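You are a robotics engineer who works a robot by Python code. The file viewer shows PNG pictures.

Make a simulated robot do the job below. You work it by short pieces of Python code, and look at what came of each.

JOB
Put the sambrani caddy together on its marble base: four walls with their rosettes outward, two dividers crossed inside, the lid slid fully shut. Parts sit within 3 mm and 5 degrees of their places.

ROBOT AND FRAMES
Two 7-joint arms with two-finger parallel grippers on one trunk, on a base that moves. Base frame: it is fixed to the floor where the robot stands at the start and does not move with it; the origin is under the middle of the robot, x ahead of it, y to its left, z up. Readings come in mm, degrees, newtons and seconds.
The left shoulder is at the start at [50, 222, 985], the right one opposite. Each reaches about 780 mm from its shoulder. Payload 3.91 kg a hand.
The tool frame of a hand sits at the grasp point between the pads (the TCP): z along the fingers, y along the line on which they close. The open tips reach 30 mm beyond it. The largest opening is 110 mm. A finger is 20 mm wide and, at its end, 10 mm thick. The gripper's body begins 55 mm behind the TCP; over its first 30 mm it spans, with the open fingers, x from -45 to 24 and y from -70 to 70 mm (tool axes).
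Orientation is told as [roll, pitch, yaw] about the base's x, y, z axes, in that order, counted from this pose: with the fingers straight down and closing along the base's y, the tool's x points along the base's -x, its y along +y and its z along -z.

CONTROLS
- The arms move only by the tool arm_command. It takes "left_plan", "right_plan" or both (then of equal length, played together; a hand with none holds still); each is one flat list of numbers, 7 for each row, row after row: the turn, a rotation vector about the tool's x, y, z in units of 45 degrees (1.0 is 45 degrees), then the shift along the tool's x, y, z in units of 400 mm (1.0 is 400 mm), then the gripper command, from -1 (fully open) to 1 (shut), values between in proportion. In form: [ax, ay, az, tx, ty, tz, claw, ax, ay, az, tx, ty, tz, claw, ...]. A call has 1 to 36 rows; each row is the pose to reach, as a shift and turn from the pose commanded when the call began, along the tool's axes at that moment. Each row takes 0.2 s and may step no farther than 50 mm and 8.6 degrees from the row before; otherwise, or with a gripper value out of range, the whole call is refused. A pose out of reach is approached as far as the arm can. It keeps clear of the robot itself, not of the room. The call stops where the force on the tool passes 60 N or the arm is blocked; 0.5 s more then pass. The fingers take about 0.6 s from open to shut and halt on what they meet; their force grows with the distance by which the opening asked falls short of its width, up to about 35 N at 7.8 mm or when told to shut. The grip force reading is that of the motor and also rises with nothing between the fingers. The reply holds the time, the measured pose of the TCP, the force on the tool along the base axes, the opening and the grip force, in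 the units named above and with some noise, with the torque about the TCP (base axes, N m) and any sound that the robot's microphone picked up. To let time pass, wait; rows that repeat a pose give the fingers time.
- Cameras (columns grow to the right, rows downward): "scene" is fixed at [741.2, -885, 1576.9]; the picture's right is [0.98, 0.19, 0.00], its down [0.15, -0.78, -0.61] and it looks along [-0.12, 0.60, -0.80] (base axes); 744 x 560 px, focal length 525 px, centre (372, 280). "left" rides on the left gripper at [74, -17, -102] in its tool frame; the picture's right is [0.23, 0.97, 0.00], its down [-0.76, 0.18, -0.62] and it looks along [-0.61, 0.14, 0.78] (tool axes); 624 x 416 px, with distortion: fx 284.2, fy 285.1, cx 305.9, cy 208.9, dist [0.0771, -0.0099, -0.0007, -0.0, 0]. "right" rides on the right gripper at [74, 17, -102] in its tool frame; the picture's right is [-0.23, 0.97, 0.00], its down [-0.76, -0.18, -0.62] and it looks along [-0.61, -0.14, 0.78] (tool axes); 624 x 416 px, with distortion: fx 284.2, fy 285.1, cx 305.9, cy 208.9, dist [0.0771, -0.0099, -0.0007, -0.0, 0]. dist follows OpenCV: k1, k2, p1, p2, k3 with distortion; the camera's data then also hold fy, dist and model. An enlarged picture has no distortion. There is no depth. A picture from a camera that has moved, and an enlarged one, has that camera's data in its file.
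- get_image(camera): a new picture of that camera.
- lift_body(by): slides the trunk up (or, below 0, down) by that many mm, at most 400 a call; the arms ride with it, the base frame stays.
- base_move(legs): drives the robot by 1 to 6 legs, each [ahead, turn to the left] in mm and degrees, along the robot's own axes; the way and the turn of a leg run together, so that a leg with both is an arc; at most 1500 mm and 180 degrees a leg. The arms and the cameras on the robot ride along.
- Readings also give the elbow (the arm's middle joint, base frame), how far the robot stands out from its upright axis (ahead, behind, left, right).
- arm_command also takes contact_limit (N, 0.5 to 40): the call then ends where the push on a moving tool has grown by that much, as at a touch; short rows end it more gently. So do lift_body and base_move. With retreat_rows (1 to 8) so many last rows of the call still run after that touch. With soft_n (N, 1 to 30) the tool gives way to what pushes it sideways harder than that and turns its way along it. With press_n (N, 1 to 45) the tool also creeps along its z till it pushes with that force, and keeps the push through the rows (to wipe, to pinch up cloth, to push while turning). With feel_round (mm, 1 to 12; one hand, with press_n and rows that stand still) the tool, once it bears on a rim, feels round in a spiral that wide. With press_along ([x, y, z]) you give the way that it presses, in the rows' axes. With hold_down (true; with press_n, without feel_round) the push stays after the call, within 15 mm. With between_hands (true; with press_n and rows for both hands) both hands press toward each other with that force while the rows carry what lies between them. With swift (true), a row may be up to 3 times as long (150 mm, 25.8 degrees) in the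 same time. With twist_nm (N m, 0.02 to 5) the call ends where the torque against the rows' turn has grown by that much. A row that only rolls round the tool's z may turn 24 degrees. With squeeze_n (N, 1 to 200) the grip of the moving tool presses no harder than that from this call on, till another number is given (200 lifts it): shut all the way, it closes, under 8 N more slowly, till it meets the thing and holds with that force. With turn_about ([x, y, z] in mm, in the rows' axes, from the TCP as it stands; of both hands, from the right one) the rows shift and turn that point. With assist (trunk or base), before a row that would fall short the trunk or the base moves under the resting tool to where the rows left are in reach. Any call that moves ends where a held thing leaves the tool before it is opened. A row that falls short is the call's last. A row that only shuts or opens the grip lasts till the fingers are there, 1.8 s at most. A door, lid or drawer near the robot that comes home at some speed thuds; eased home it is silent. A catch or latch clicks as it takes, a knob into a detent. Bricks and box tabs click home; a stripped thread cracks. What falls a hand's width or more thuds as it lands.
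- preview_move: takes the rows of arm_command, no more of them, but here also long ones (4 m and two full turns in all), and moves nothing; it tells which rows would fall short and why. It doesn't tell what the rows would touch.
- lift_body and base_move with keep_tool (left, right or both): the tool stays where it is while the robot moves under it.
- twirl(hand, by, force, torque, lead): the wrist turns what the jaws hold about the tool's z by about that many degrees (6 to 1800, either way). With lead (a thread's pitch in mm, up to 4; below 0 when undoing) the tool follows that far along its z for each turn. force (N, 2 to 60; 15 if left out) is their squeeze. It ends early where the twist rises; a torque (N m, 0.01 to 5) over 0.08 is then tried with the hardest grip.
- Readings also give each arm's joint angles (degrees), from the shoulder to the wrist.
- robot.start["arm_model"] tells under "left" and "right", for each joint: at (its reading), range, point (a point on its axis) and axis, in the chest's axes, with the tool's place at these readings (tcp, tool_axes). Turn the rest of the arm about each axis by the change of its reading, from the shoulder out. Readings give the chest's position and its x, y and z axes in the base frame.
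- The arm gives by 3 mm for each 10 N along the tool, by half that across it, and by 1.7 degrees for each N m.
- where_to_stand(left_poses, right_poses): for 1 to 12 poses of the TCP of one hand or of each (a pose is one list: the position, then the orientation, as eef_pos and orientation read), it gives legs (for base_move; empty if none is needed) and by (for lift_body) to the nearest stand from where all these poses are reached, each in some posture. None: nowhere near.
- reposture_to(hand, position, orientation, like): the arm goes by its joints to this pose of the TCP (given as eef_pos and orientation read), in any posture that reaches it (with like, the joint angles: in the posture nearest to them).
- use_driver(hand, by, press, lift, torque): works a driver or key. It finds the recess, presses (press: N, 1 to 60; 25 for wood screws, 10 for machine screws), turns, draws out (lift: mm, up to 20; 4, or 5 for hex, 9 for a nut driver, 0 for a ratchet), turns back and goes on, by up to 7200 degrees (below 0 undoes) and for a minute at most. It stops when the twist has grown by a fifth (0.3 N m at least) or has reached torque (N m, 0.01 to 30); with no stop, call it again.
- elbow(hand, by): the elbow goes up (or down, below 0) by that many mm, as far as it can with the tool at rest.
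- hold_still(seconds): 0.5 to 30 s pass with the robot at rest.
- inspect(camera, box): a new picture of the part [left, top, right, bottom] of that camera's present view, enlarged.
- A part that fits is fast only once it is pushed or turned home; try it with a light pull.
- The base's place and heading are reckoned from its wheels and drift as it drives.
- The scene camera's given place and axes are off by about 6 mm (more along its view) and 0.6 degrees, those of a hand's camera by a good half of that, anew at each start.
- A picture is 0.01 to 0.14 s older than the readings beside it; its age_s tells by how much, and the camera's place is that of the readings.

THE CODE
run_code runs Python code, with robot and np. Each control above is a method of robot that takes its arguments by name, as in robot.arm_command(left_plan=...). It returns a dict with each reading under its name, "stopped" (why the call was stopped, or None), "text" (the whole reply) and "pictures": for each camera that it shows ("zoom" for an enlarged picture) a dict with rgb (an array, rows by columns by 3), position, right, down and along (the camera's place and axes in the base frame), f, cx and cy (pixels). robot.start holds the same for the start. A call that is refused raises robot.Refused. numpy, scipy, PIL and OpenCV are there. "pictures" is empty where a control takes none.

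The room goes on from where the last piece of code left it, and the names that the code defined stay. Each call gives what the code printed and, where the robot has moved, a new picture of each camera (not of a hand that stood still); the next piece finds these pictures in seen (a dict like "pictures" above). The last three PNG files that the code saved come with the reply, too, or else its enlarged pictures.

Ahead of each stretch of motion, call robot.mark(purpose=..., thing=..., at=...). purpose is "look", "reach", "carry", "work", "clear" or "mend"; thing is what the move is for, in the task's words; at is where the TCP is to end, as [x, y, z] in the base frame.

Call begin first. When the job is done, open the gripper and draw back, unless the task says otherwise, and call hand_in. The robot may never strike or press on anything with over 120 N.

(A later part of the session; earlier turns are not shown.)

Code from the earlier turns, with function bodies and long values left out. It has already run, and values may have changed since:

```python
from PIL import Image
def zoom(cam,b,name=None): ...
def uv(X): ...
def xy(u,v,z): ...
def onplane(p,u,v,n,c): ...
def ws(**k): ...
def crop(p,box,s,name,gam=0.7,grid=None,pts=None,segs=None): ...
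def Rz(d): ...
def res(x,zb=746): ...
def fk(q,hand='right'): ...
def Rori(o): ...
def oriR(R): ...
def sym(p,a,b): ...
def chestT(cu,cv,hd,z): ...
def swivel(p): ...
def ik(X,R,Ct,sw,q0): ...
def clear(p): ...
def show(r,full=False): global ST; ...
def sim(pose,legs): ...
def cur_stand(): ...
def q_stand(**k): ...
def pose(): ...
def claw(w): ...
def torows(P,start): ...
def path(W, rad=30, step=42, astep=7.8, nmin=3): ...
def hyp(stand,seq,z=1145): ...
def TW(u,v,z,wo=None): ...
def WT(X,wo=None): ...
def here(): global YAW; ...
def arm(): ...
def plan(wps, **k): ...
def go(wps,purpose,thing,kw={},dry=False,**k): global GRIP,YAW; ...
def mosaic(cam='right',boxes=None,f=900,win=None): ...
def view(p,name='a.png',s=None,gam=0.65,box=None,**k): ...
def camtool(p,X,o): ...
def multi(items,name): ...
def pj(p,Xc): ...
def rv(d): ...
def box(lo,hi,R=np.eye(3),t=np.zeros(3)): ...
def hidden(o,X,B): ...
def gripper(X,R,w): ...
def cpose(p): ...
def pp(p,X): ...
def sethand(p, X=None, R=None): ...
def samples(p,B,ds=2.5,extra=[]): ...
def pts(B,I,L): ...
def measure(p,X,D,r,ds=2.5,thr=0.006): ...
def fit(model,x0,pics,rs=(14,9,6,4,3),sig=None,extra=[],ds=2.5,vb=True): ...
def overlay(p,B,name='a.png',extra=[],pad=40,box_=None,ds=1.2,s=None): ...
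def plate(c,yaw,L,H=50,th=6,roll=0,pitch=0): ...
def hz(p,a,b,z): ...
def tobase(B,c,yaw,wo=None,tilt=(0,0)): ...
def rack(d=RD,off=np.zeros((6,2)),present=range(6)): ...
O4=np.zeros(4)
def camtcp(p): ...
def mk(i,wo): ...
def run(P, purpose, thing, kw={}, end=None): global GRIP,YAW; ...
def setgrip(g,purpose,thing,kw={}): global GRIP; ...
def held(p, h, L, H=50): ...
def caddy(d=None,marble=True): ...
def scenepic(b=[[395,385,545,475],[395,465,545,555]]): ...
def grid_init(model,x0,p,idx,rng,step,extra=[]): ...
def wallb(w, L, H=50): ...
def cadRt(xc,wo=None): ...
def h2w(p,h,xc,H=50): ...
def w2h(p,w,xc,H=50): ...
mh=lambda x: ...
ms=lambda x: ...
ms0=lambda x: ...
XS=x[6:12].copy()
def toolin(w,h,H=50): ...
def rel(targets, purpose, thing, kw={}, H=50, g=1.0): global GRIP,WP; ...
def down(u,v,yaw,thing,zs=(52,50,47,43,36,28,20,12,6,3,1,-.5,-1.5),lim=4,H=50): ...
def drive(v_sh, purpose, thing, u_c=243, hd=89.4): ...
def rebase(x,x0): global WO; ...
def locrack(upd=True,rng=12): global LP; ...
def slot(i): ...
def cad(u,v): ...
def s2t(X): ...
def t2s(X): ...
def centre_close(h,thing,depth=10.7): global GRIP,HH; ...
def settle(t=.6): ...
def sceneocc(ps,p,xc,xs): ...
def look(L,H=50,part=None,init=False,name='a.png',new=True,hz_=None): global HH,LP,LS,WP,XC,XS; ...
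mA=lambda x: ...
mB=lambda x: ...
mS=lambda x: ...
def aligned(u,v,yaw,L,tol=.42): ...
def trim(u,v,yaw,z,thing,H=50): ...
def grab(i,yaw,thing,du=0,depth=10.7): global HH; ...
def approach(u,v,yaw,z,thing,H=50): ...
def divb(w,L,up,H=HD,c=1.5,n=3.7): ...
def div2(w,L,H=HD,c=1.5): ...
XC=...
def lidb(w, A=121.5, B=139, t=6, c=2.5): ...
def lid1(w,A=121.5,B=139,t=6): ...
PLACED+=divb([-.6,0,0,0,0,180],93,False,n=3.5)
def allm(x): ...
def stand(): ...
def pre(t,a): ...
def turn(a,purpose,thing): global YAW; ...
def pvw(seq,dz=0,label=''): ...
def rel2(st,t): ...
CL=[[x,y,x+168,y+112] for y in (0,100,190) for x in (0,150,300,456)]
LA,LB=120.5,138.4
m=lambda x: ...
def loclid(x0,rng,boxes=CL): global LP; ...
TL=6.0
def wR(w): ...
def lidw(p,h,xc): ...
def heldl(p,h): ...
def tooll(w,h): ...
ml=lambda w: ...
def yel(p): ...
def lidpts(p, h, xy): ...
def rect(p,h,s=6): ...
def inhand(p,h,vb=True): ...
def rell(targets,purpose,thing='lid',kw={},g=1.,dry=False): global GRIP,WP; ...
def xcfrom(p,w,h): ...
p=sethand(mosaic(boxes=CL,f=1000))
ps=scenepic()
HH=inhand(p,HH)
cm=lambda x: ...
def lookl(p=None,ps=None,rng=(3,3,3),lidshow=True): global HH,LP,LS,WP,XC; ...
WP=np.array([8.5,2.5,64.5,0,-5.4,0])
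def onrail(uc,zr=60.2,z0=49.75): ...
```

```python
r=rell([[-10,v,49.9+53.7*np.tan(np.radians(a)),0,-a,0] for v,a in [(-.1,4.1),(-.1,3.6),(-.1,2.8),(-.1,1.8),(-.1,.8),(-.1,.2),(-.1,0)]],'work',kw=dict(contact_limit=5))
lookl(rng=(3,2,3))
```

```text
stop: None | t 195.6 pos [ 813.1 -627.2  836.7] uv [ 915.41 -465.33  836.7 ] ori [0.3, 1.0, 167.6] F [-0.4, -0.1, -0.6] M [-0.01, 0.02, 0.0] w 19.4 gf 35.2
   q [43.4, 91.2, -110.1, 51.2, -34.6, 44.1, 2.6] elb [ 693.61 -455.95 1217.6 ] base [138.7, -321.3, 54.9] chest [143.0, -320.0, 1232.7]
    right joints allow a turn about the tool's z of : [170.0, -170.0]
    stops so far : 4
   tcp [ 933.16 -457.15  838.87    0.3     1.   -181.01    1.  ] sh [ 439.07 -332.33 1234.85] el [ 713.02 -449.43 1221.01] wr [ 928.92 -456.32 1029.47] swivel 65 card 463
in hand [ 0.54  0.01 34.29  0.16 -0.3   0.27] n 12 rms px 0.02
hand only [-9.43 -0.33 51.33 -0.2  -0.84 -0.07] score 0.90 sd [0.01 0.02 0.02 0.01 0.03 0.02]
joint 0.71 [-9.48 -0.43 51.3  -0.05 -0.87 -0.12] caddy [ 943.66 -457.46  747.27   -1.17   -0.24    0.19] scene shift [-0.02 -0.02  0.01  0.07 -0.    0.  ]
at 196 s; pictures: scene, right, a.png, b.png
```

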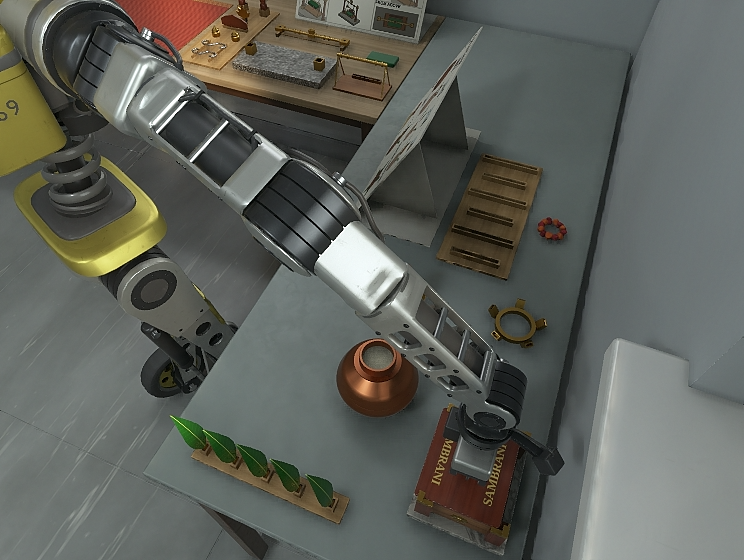

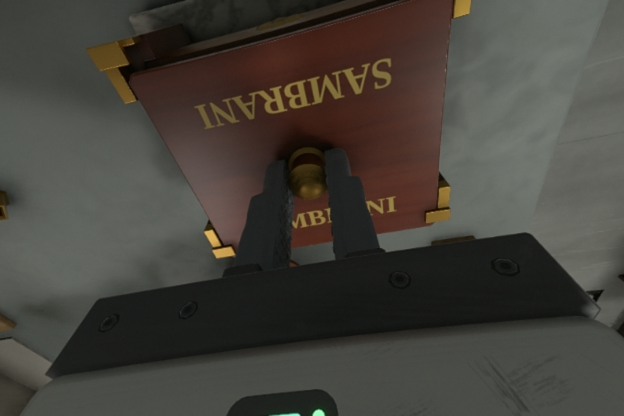

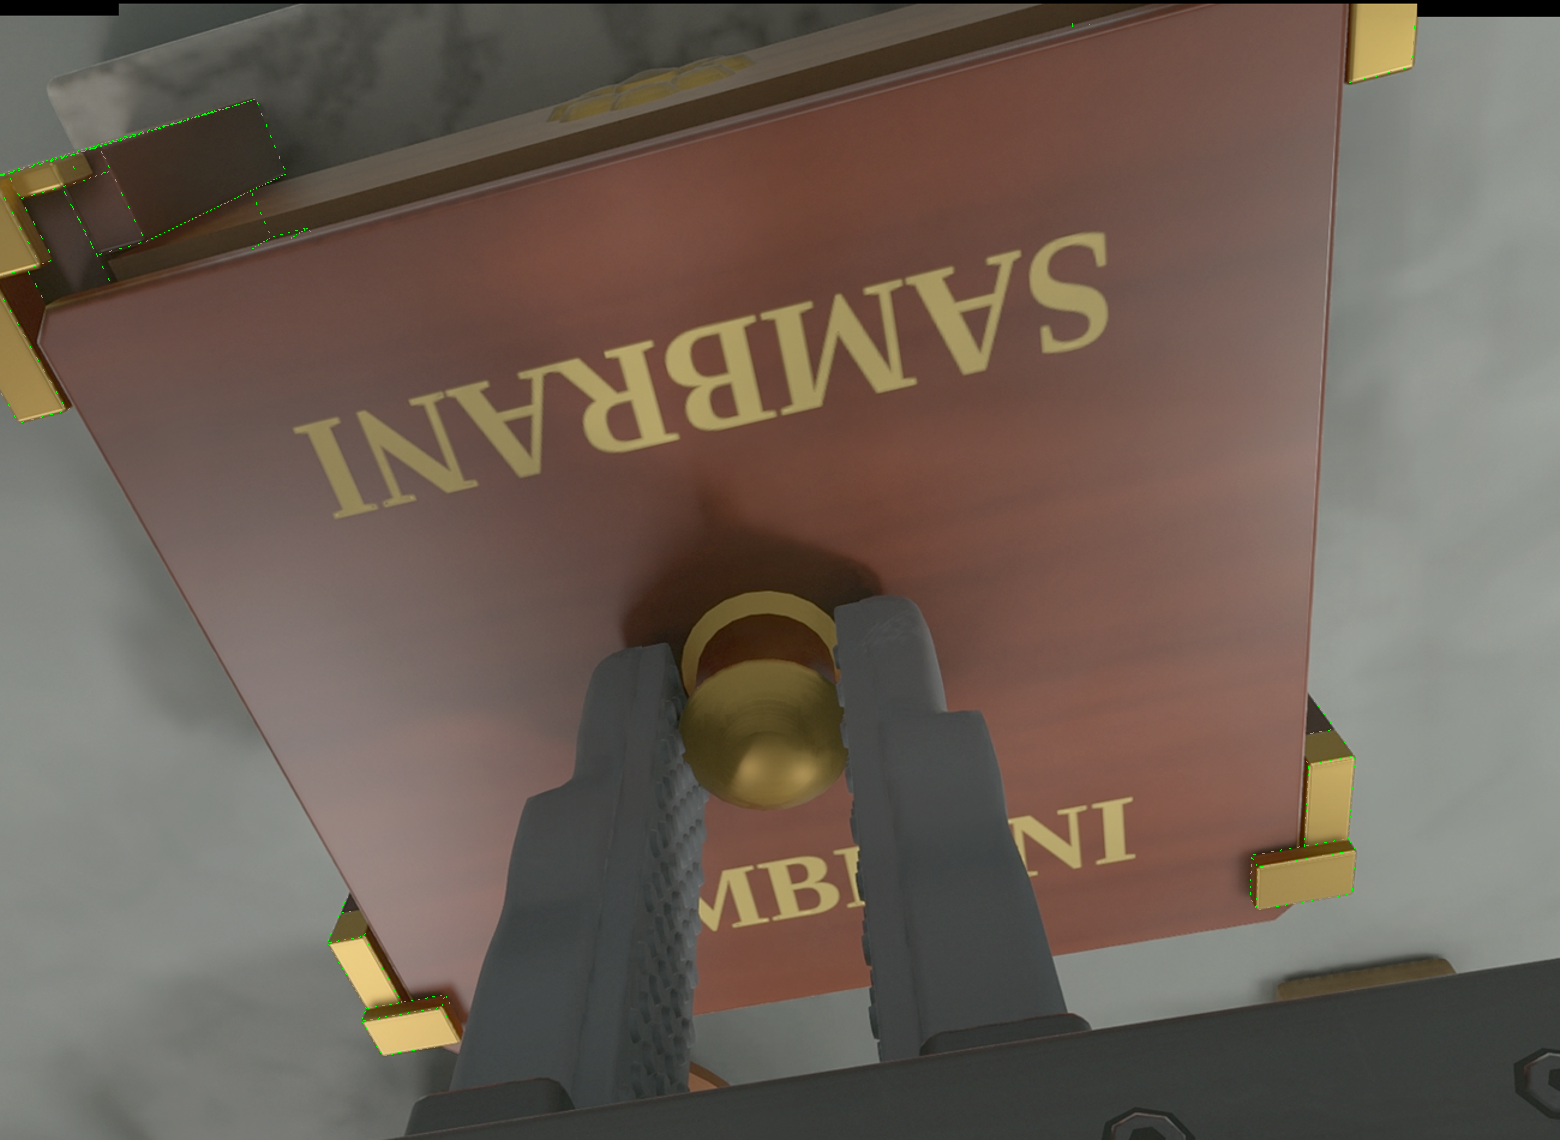

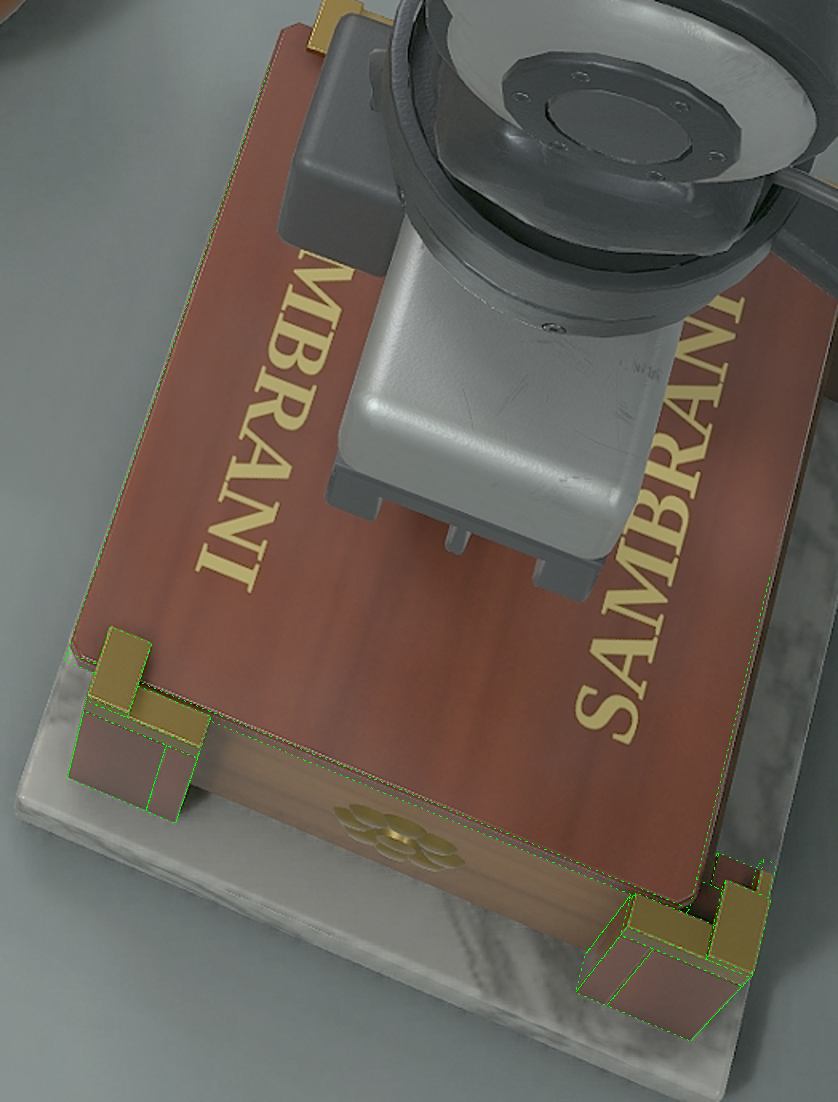

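```python
r=rell([[u,0,z,0,a,0] for u,z,a in [(-9.4,50.2,-.3),(-9,49.5,0),(-8,49.5,0),(-6.5,49.5,0),(-4.5,49.5,0),(-2.5,49.5,0),(-1,49.5,0),(.2,49.5,0),(1.1,49.5,0),(1.8,49.5,0),(2.3,49.5,0)]],'work',kw=dict(contact_limit=6))
WP[0]=.8;WP[2]=49.9
lookl(rng=(6,2,2))
```

```text
stop: stopped in row 9 (right hand): the force on the tool changed by as much as was asked; the commanded pose now lies on the row's line, as far along as the tool got | t 197.9 pos [ 821.6 -629.6  836. ] uv [ 924.21 -466.11  836.  ] ori [0.3, -0.2, 167.8] F [0.5, -0.8, -0.1] M [0.09, -0.01, -0.01] w 19.4 gf 34.6
   q [42.5, 88.1, -110.7, 44.9, -30.4, 47.9, -0.7] elb [ 702.02 -445.5  1207.1 ] base [138.7, -321.3, 54.9] chest [143.0, -319.9, 1232.7]
    right joints allow a turn about the tool's z of : [170.0, -170.0]
    stops so far : 4
    stopped in row 9 (right hand) : the force on the tool changed by as much as was asked; the commanded pose now lies on the row's line, as far along as the tool got
   tcp [ 941.97 -457.82  838.17    0.3    -0.2  -180.81    1.  ] sh [ 439.04 -332.21 1234.87] el [ 716.2  -439.27 1209.06] wr [ 940.65 -456.4  1028.31] swivel 66 card 457
in hand [ 0.67  0.   34.23  0.18  0.23  0.26] n 12 rms px 0.03
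hand only [-2.13  0.06 49.93 -0.   -0.1   0.01] score 0.87 sd [0.02 0.02 0.02 0.01 0.03 0.02]
joint 0.66 [-2.17 -0.01 49.91  0.1  -0.15 -0.03] caddy [ 944.47 -458.1   748.02   -1.11   -0.13    0.19] scene shift [-0.03 -0.01  0.01  0.05 -0.    0.  ]
at 198 s; pictures: scene, right, a.png, b.png
```

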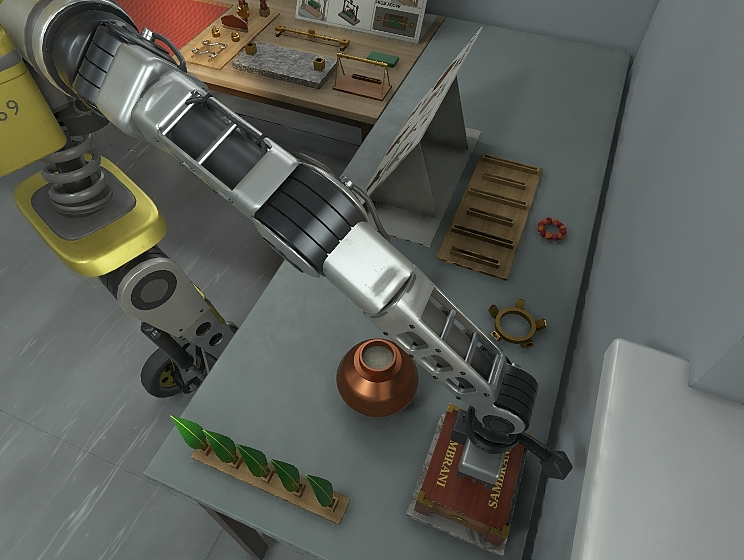

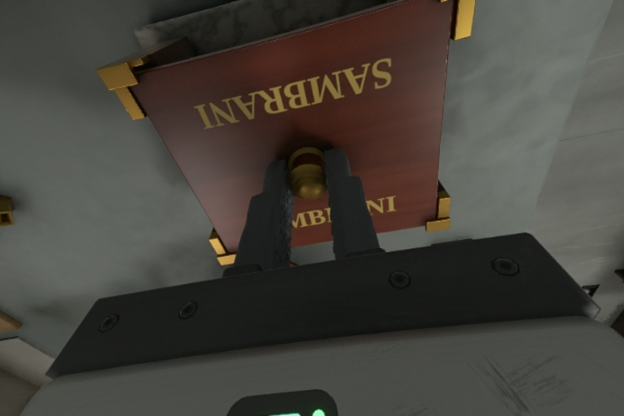

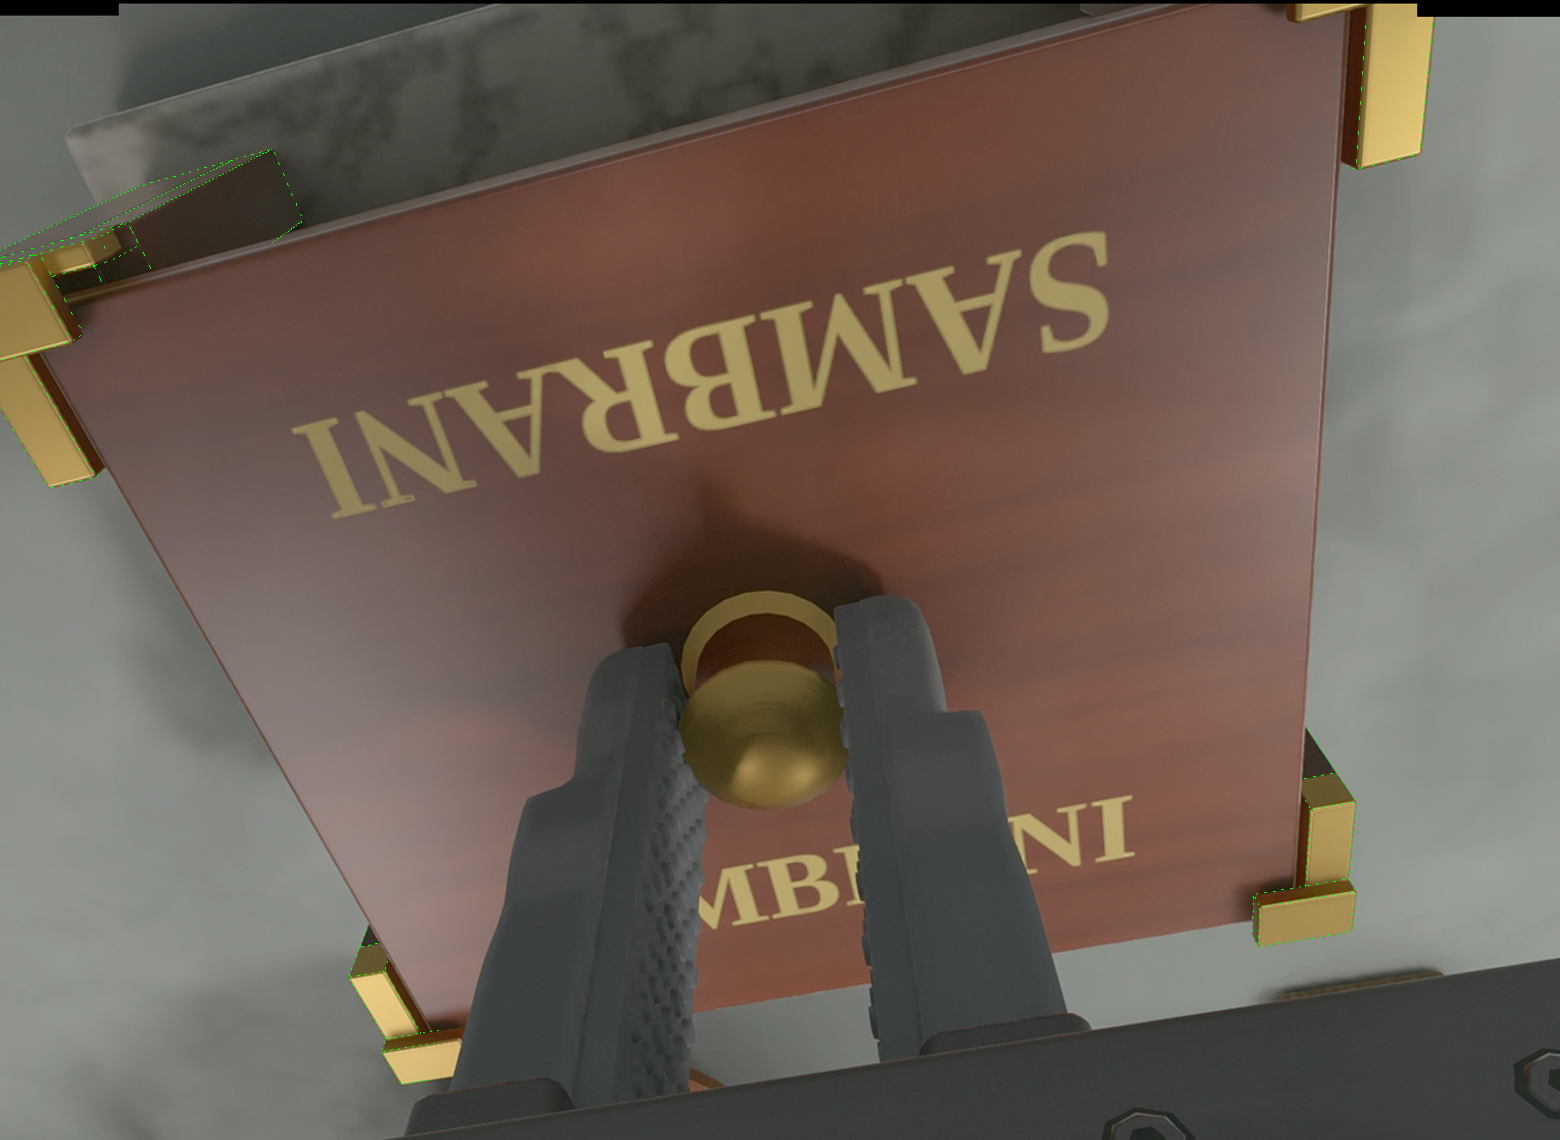

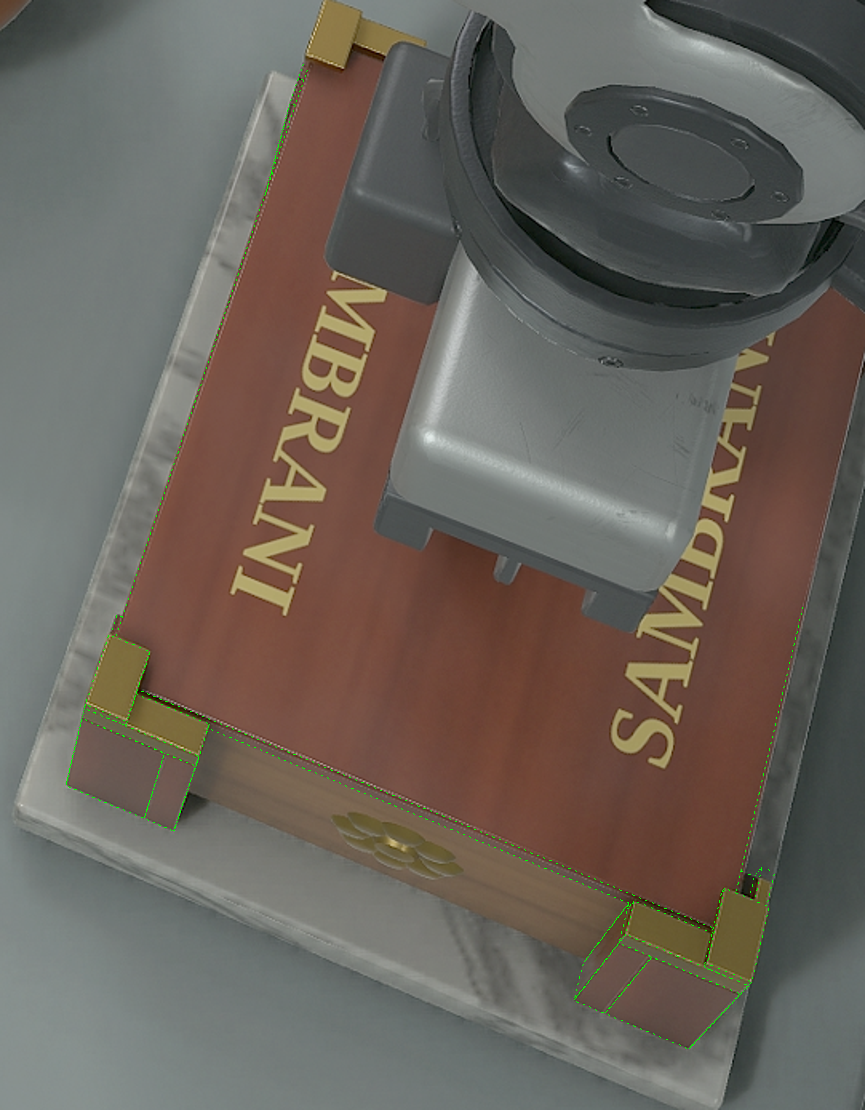

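```python
r=rell([[u,0,z,0.1,-.1,0] for u,z in [(-1.6,50.3),(-.6,50.4),(.4,50.4),(1.2,50.4),(1.9,50.4),(2.5,50.4),(3,50.4)]],'work',kw=dict(contact_limit=12))
print(r.get('sound'),[l for l in r['text'].split('\n') if 'sound' in l or 'click' in l])
WP[0]=.8;WP[2]=50
lookl(rng=(4,2,2))
z=zoom('right',[85,45,189,115]);view(z,'c.png')
```

```text
stop: None | t 199.5 pos [ 822.9 -629.7  836.5] uv [ 925.51 -465.97  836.5 ] ori [0.1, -0.6, 167.6] F [-6.8, 0.8, 3.0] M [0.05, 0.07, -0.04] w 19.4 gf 34.8
   q [41.8, 86.5, -110.9, 41.8, -28.5, 49.7, -1.9] elb [ 698.96 -441.71 1202.1 ] base [138.6, -321.3, 54.9] chest [142.0, -320.0, 1233.9]
    right joints allow a turn about the tool's z of : [170.0, -170.0]
    stops so far : 4
   tcp [ 943.26 -457.66  838.67    0.1    -0.6  -181.01    1.  ] sh [ 438.08 -332.55 1236.32] el [ 716.49 -434.62 1204.44] wr [ 944.91 -456.57 1029.25] swivel 67 card 454
None []
in hand [ 0.77  0.01 34.16  0.16  0.67  0.28] n 12 rms px 0.03
hand only [ 0.3   0.23 49.94  0.04 -0.12 -0.09] score 0.92 sd [0.02 0.02 0.02 0.01 0.03 0.02]
joint 0.69 [ 0.28  0.18 49.92  0.11 -0.14 -0.11] caddy [ 943.2  -457.98  748.59   -1.1    -0.07    0.16] scene shift [ 0.04 -0.02  0.01  0.03 -0.    0.  ]
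at 199 s; pictures: scene, a.png, b.png, c.png
```

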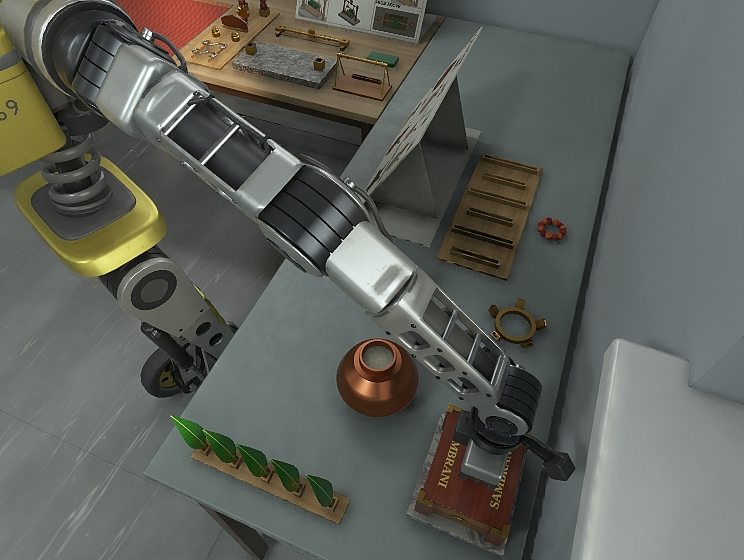

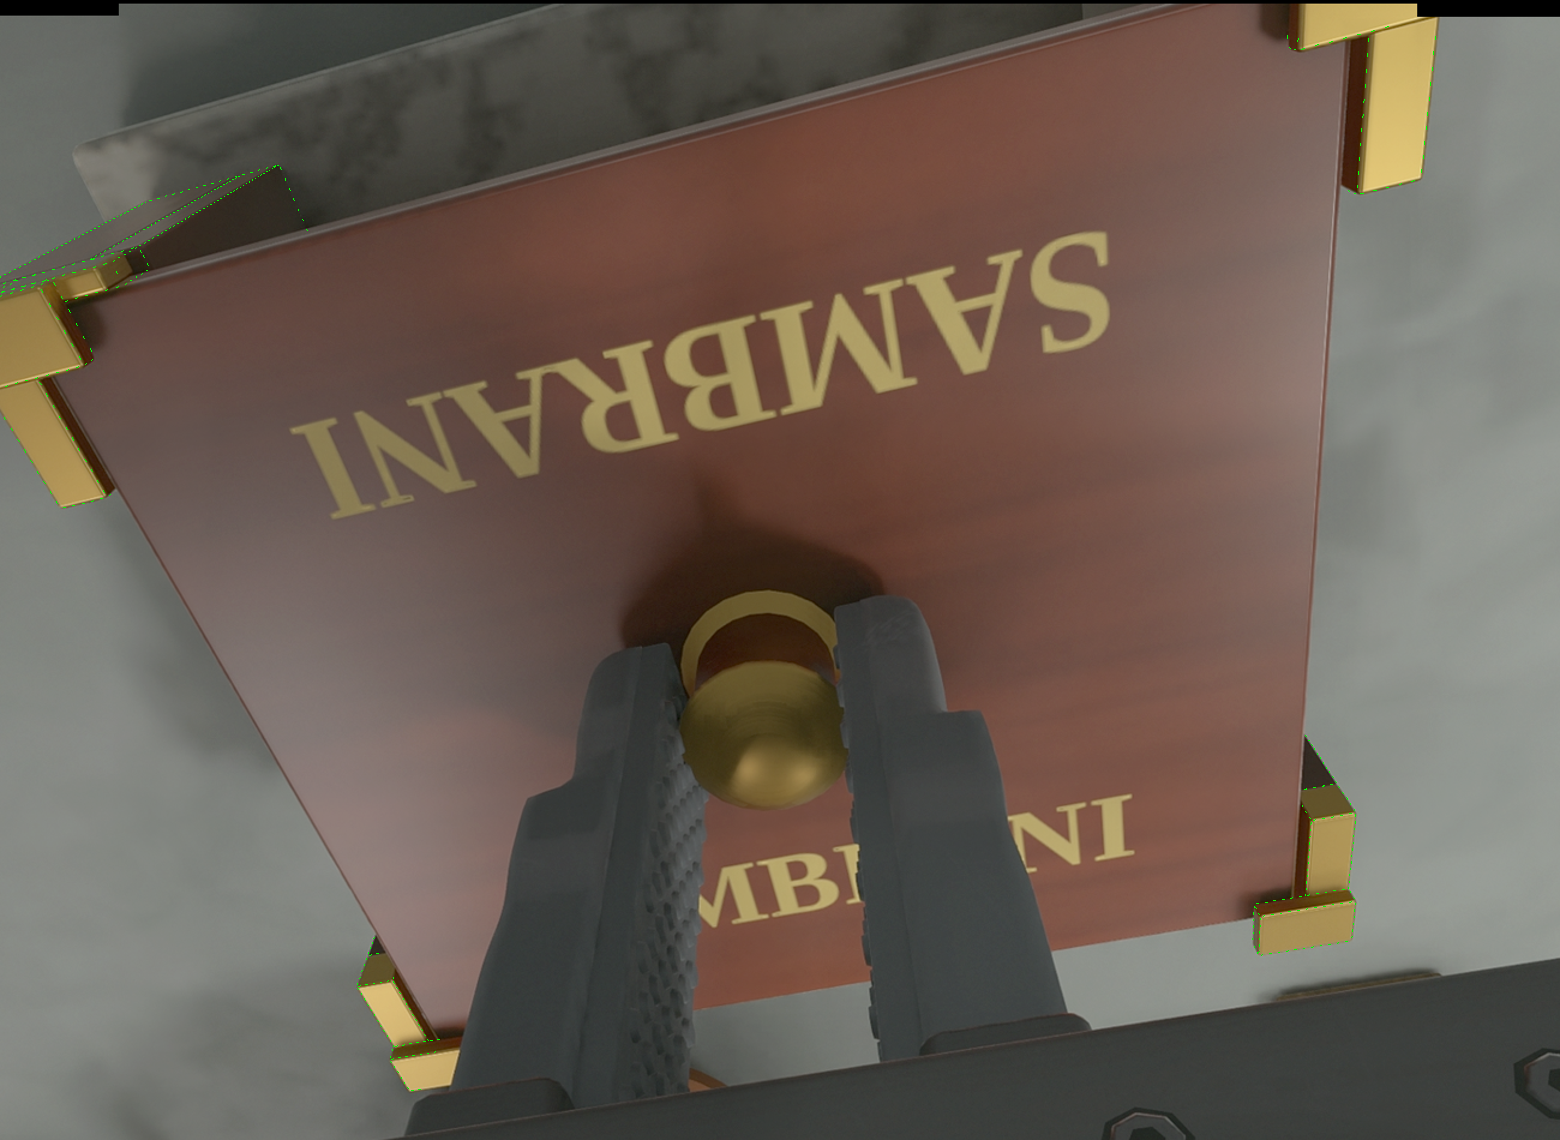

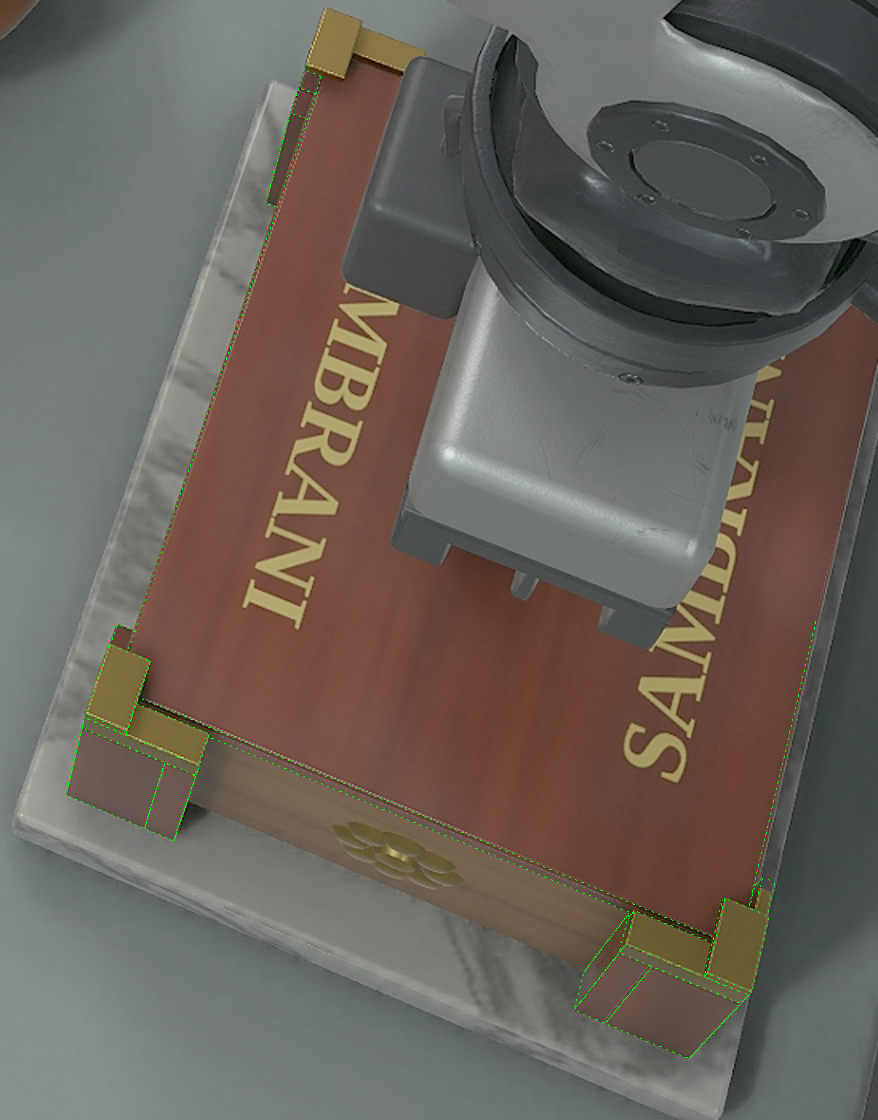

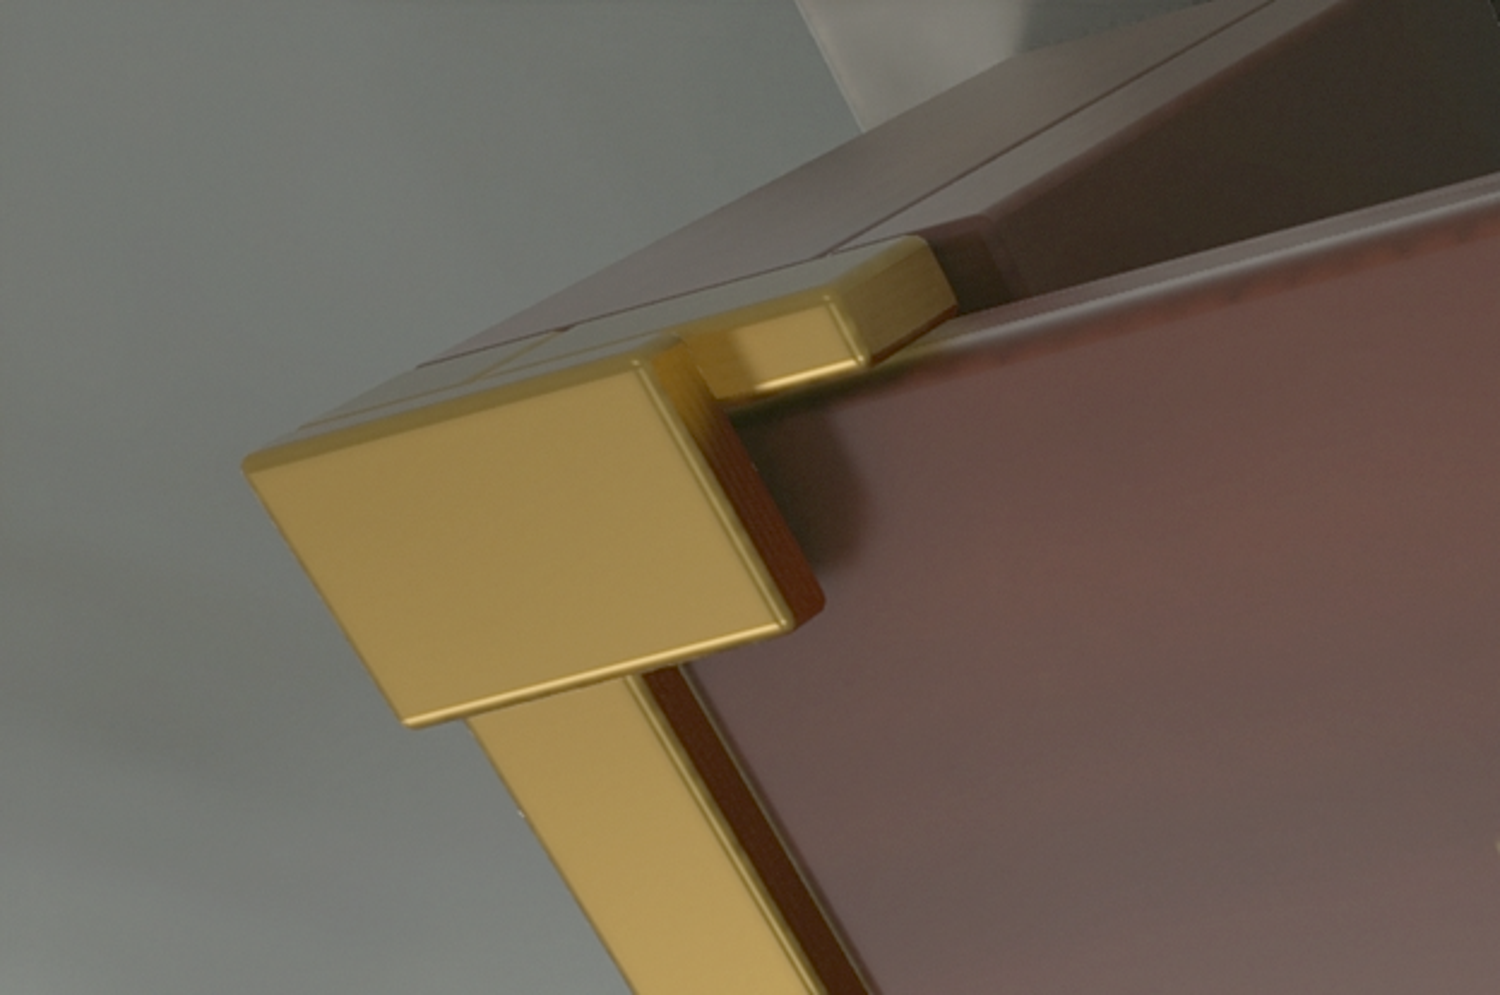

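```python
r=setgrip(claw(50),'clear','lid')
h=here()
r=go([(h[0]-3,h[1],h[2]+50,h[5],claw(60)),(835,h[1]+5,960,h[5],claw(80))],'clear','lid',rad=25)
ps=scenepic()
ms=lambda x:tobase(caddy()+lid1(x[6:12],LA,LB,TL),x[:3],x[3],O4,x[4:6])
ps['occ']=tobase([(R,c,h_+.3) for R,c,h_ in PLACED],XS[:3]-[0,0,.6],XS[3],O4,XS[4:6])
x=fit(ms,np.r_[XS,WP],[ps],rs=(5,3,2.5),ds=1.5,sig=[3,3,.02,1,.01,.01,3,3,.1,.05,.05,1]);print('caddy shift',x[:6]-XS,'lid',x[6:])
view(ps,'b.png')
```

```text
stop: None | t 200.4 pos [ 822.9 -628.9  834.9] uv [ 925.36 -465.18  834.9 ] ori [0.1, -0.6, 167.6] F [-0.5, -0.2, 0.0] M [0.01, 0.01, 0.0] w 49.5 gf 0.1
   q [41.7, 86.4, -110.8, 41.8, -28.6, 49.7, -1.8] elb [ 698.96 -441.71 1202.1 ] base [138.7, -321.3, 54.9] chest [142.1, -322.0, 1231.9]
    left_mean force : [-0.21, -0.3, 0.14]
    right_mean force : [-0.16, 0.27, 0.14]
    right joints allow a turn about the tool's z of : [170.0, -170.0]
    stops so far : 4
stop: None | t 202.2 pos [ 719.5 -603.7  957.9] uv [ 819.08 -459.62  957.9 ] ori [0.1, 0.5, 167.8] F [-1.1, 0.3, 0.8] M [-0.02, 0.01, -0.03] w 78.5 gf 0.1
   q [41.2, 123.5, -93.3, 95.7, -61.2, 45.1, 26.5] elb [ 619.37 -532.16 1343.5 ] base [138.7, -321.3, 54.9] chest [142.0, -322.0, 1231.8]
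    right joints allow a turn about the tool's z of : [230.0, -200.0]
    stops so far : 4
   tcp [ 836.77 -452.59  960.07    0.1     0.5  -180.81   -0.45] sh [ 438.48 -334.49 1234.  ] el [ 635.87 -528.96 1344.32] wr [ 834.97 -454.14 1149.11] swivel 51 card 479
fit [ 941.17 -449.33  758.24   -0.46    0.06   -0.12    0.24    0.36   50.12
    0.16   -0.19   -0.22] n 1208 inl 0.68 rms 0.53
caddy shift [ 0.07  0.02  0.01  0.01 -0.   -0.  ] lid [ 0.24  0.36 50.12  0.16 -0.19 -0.22]
at 202 s; pictures: scene, right, b.png
```

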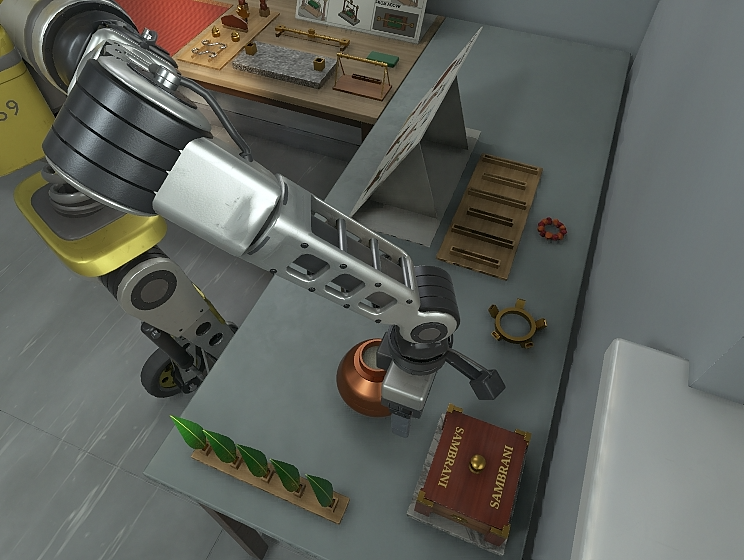

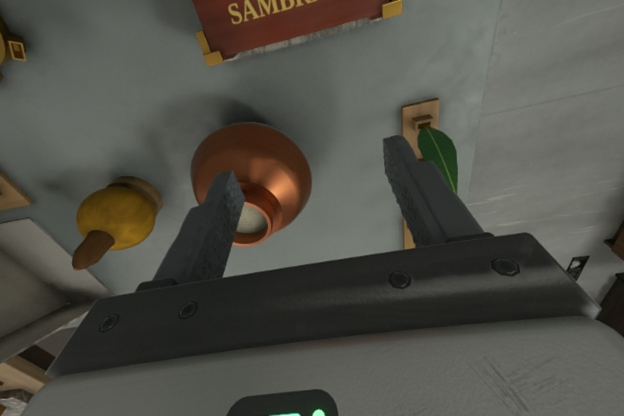

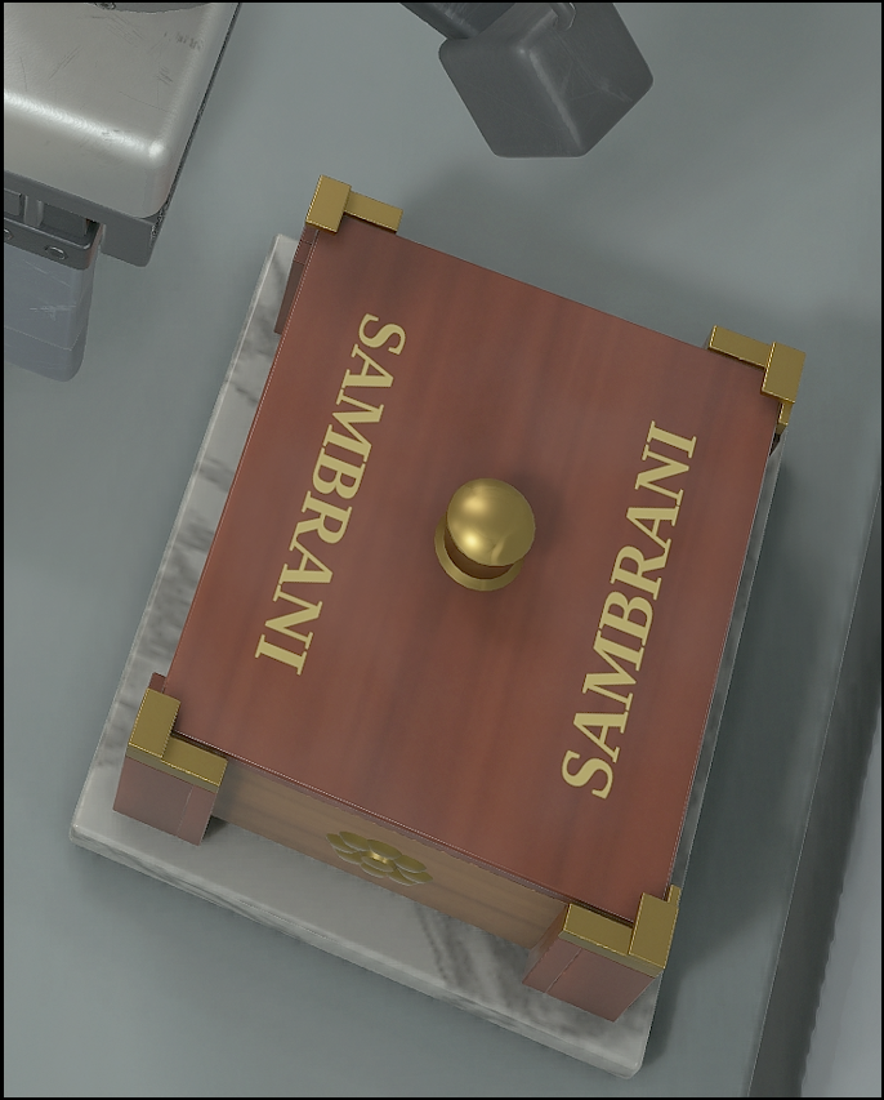

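```python
a=robot.start['pictures']['scene']['rgb'];b=robot.get_image(camera='scene')['pictures']['scene']['rgb']
Image.fromarray(np.hstack([a[:,120:660],b[:,120:660]])).resize((1728,896),Image.LANCZOS).save('cmp.png')
```

```text
at 202 s; pictures: cmp.png
```

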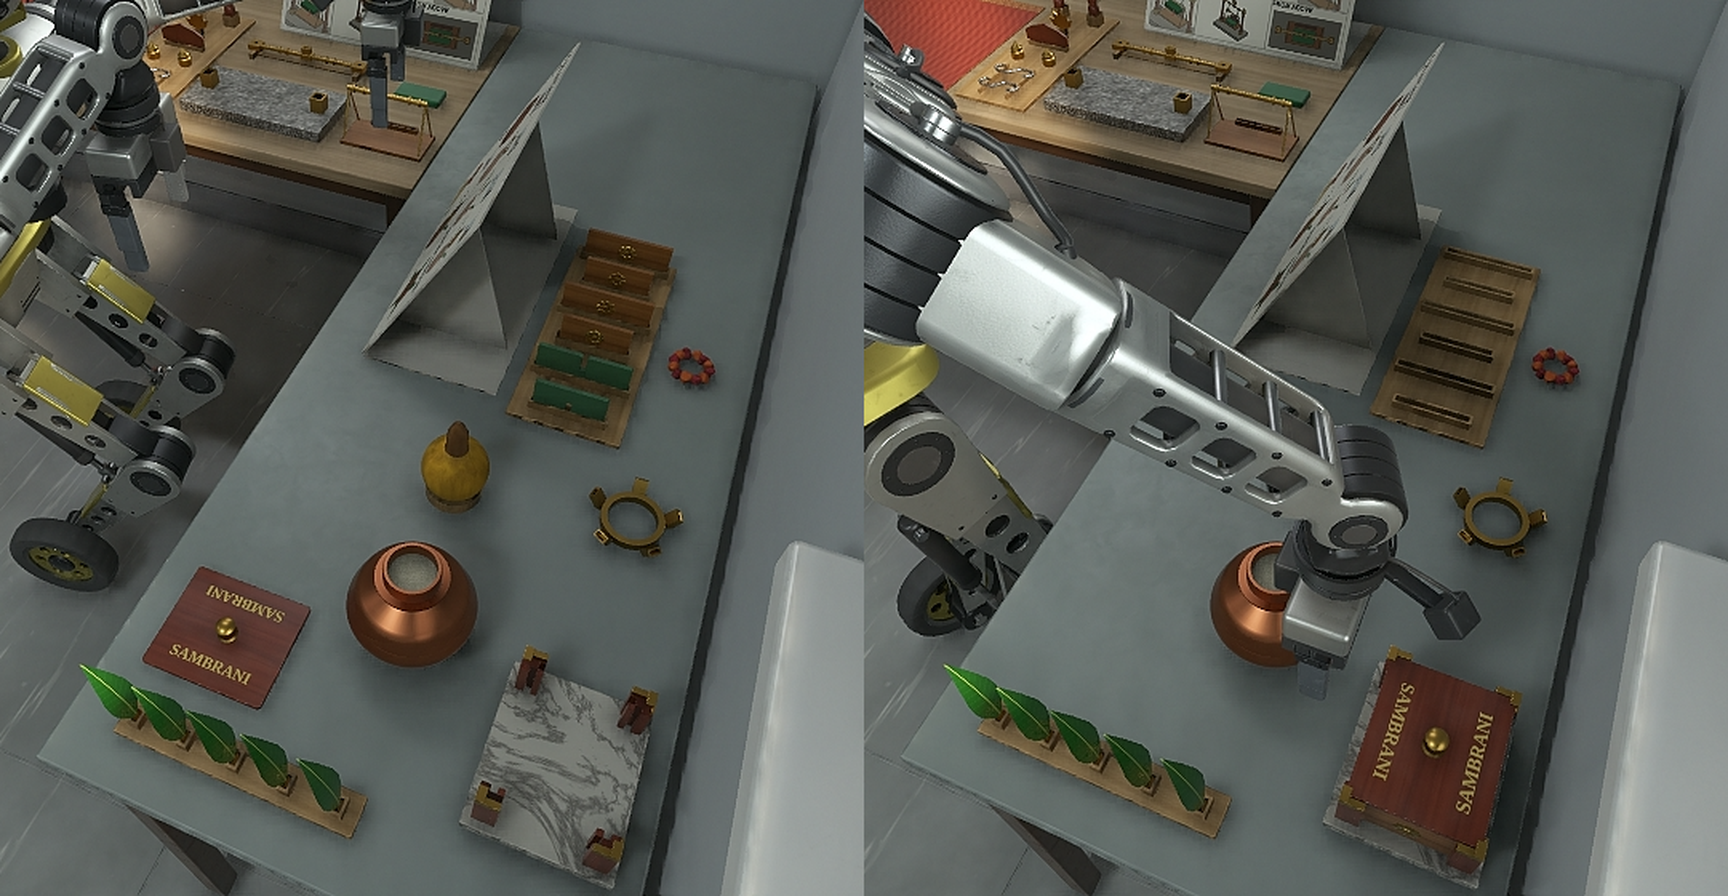

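Request:
hand_in()

```text
Handed in.
```

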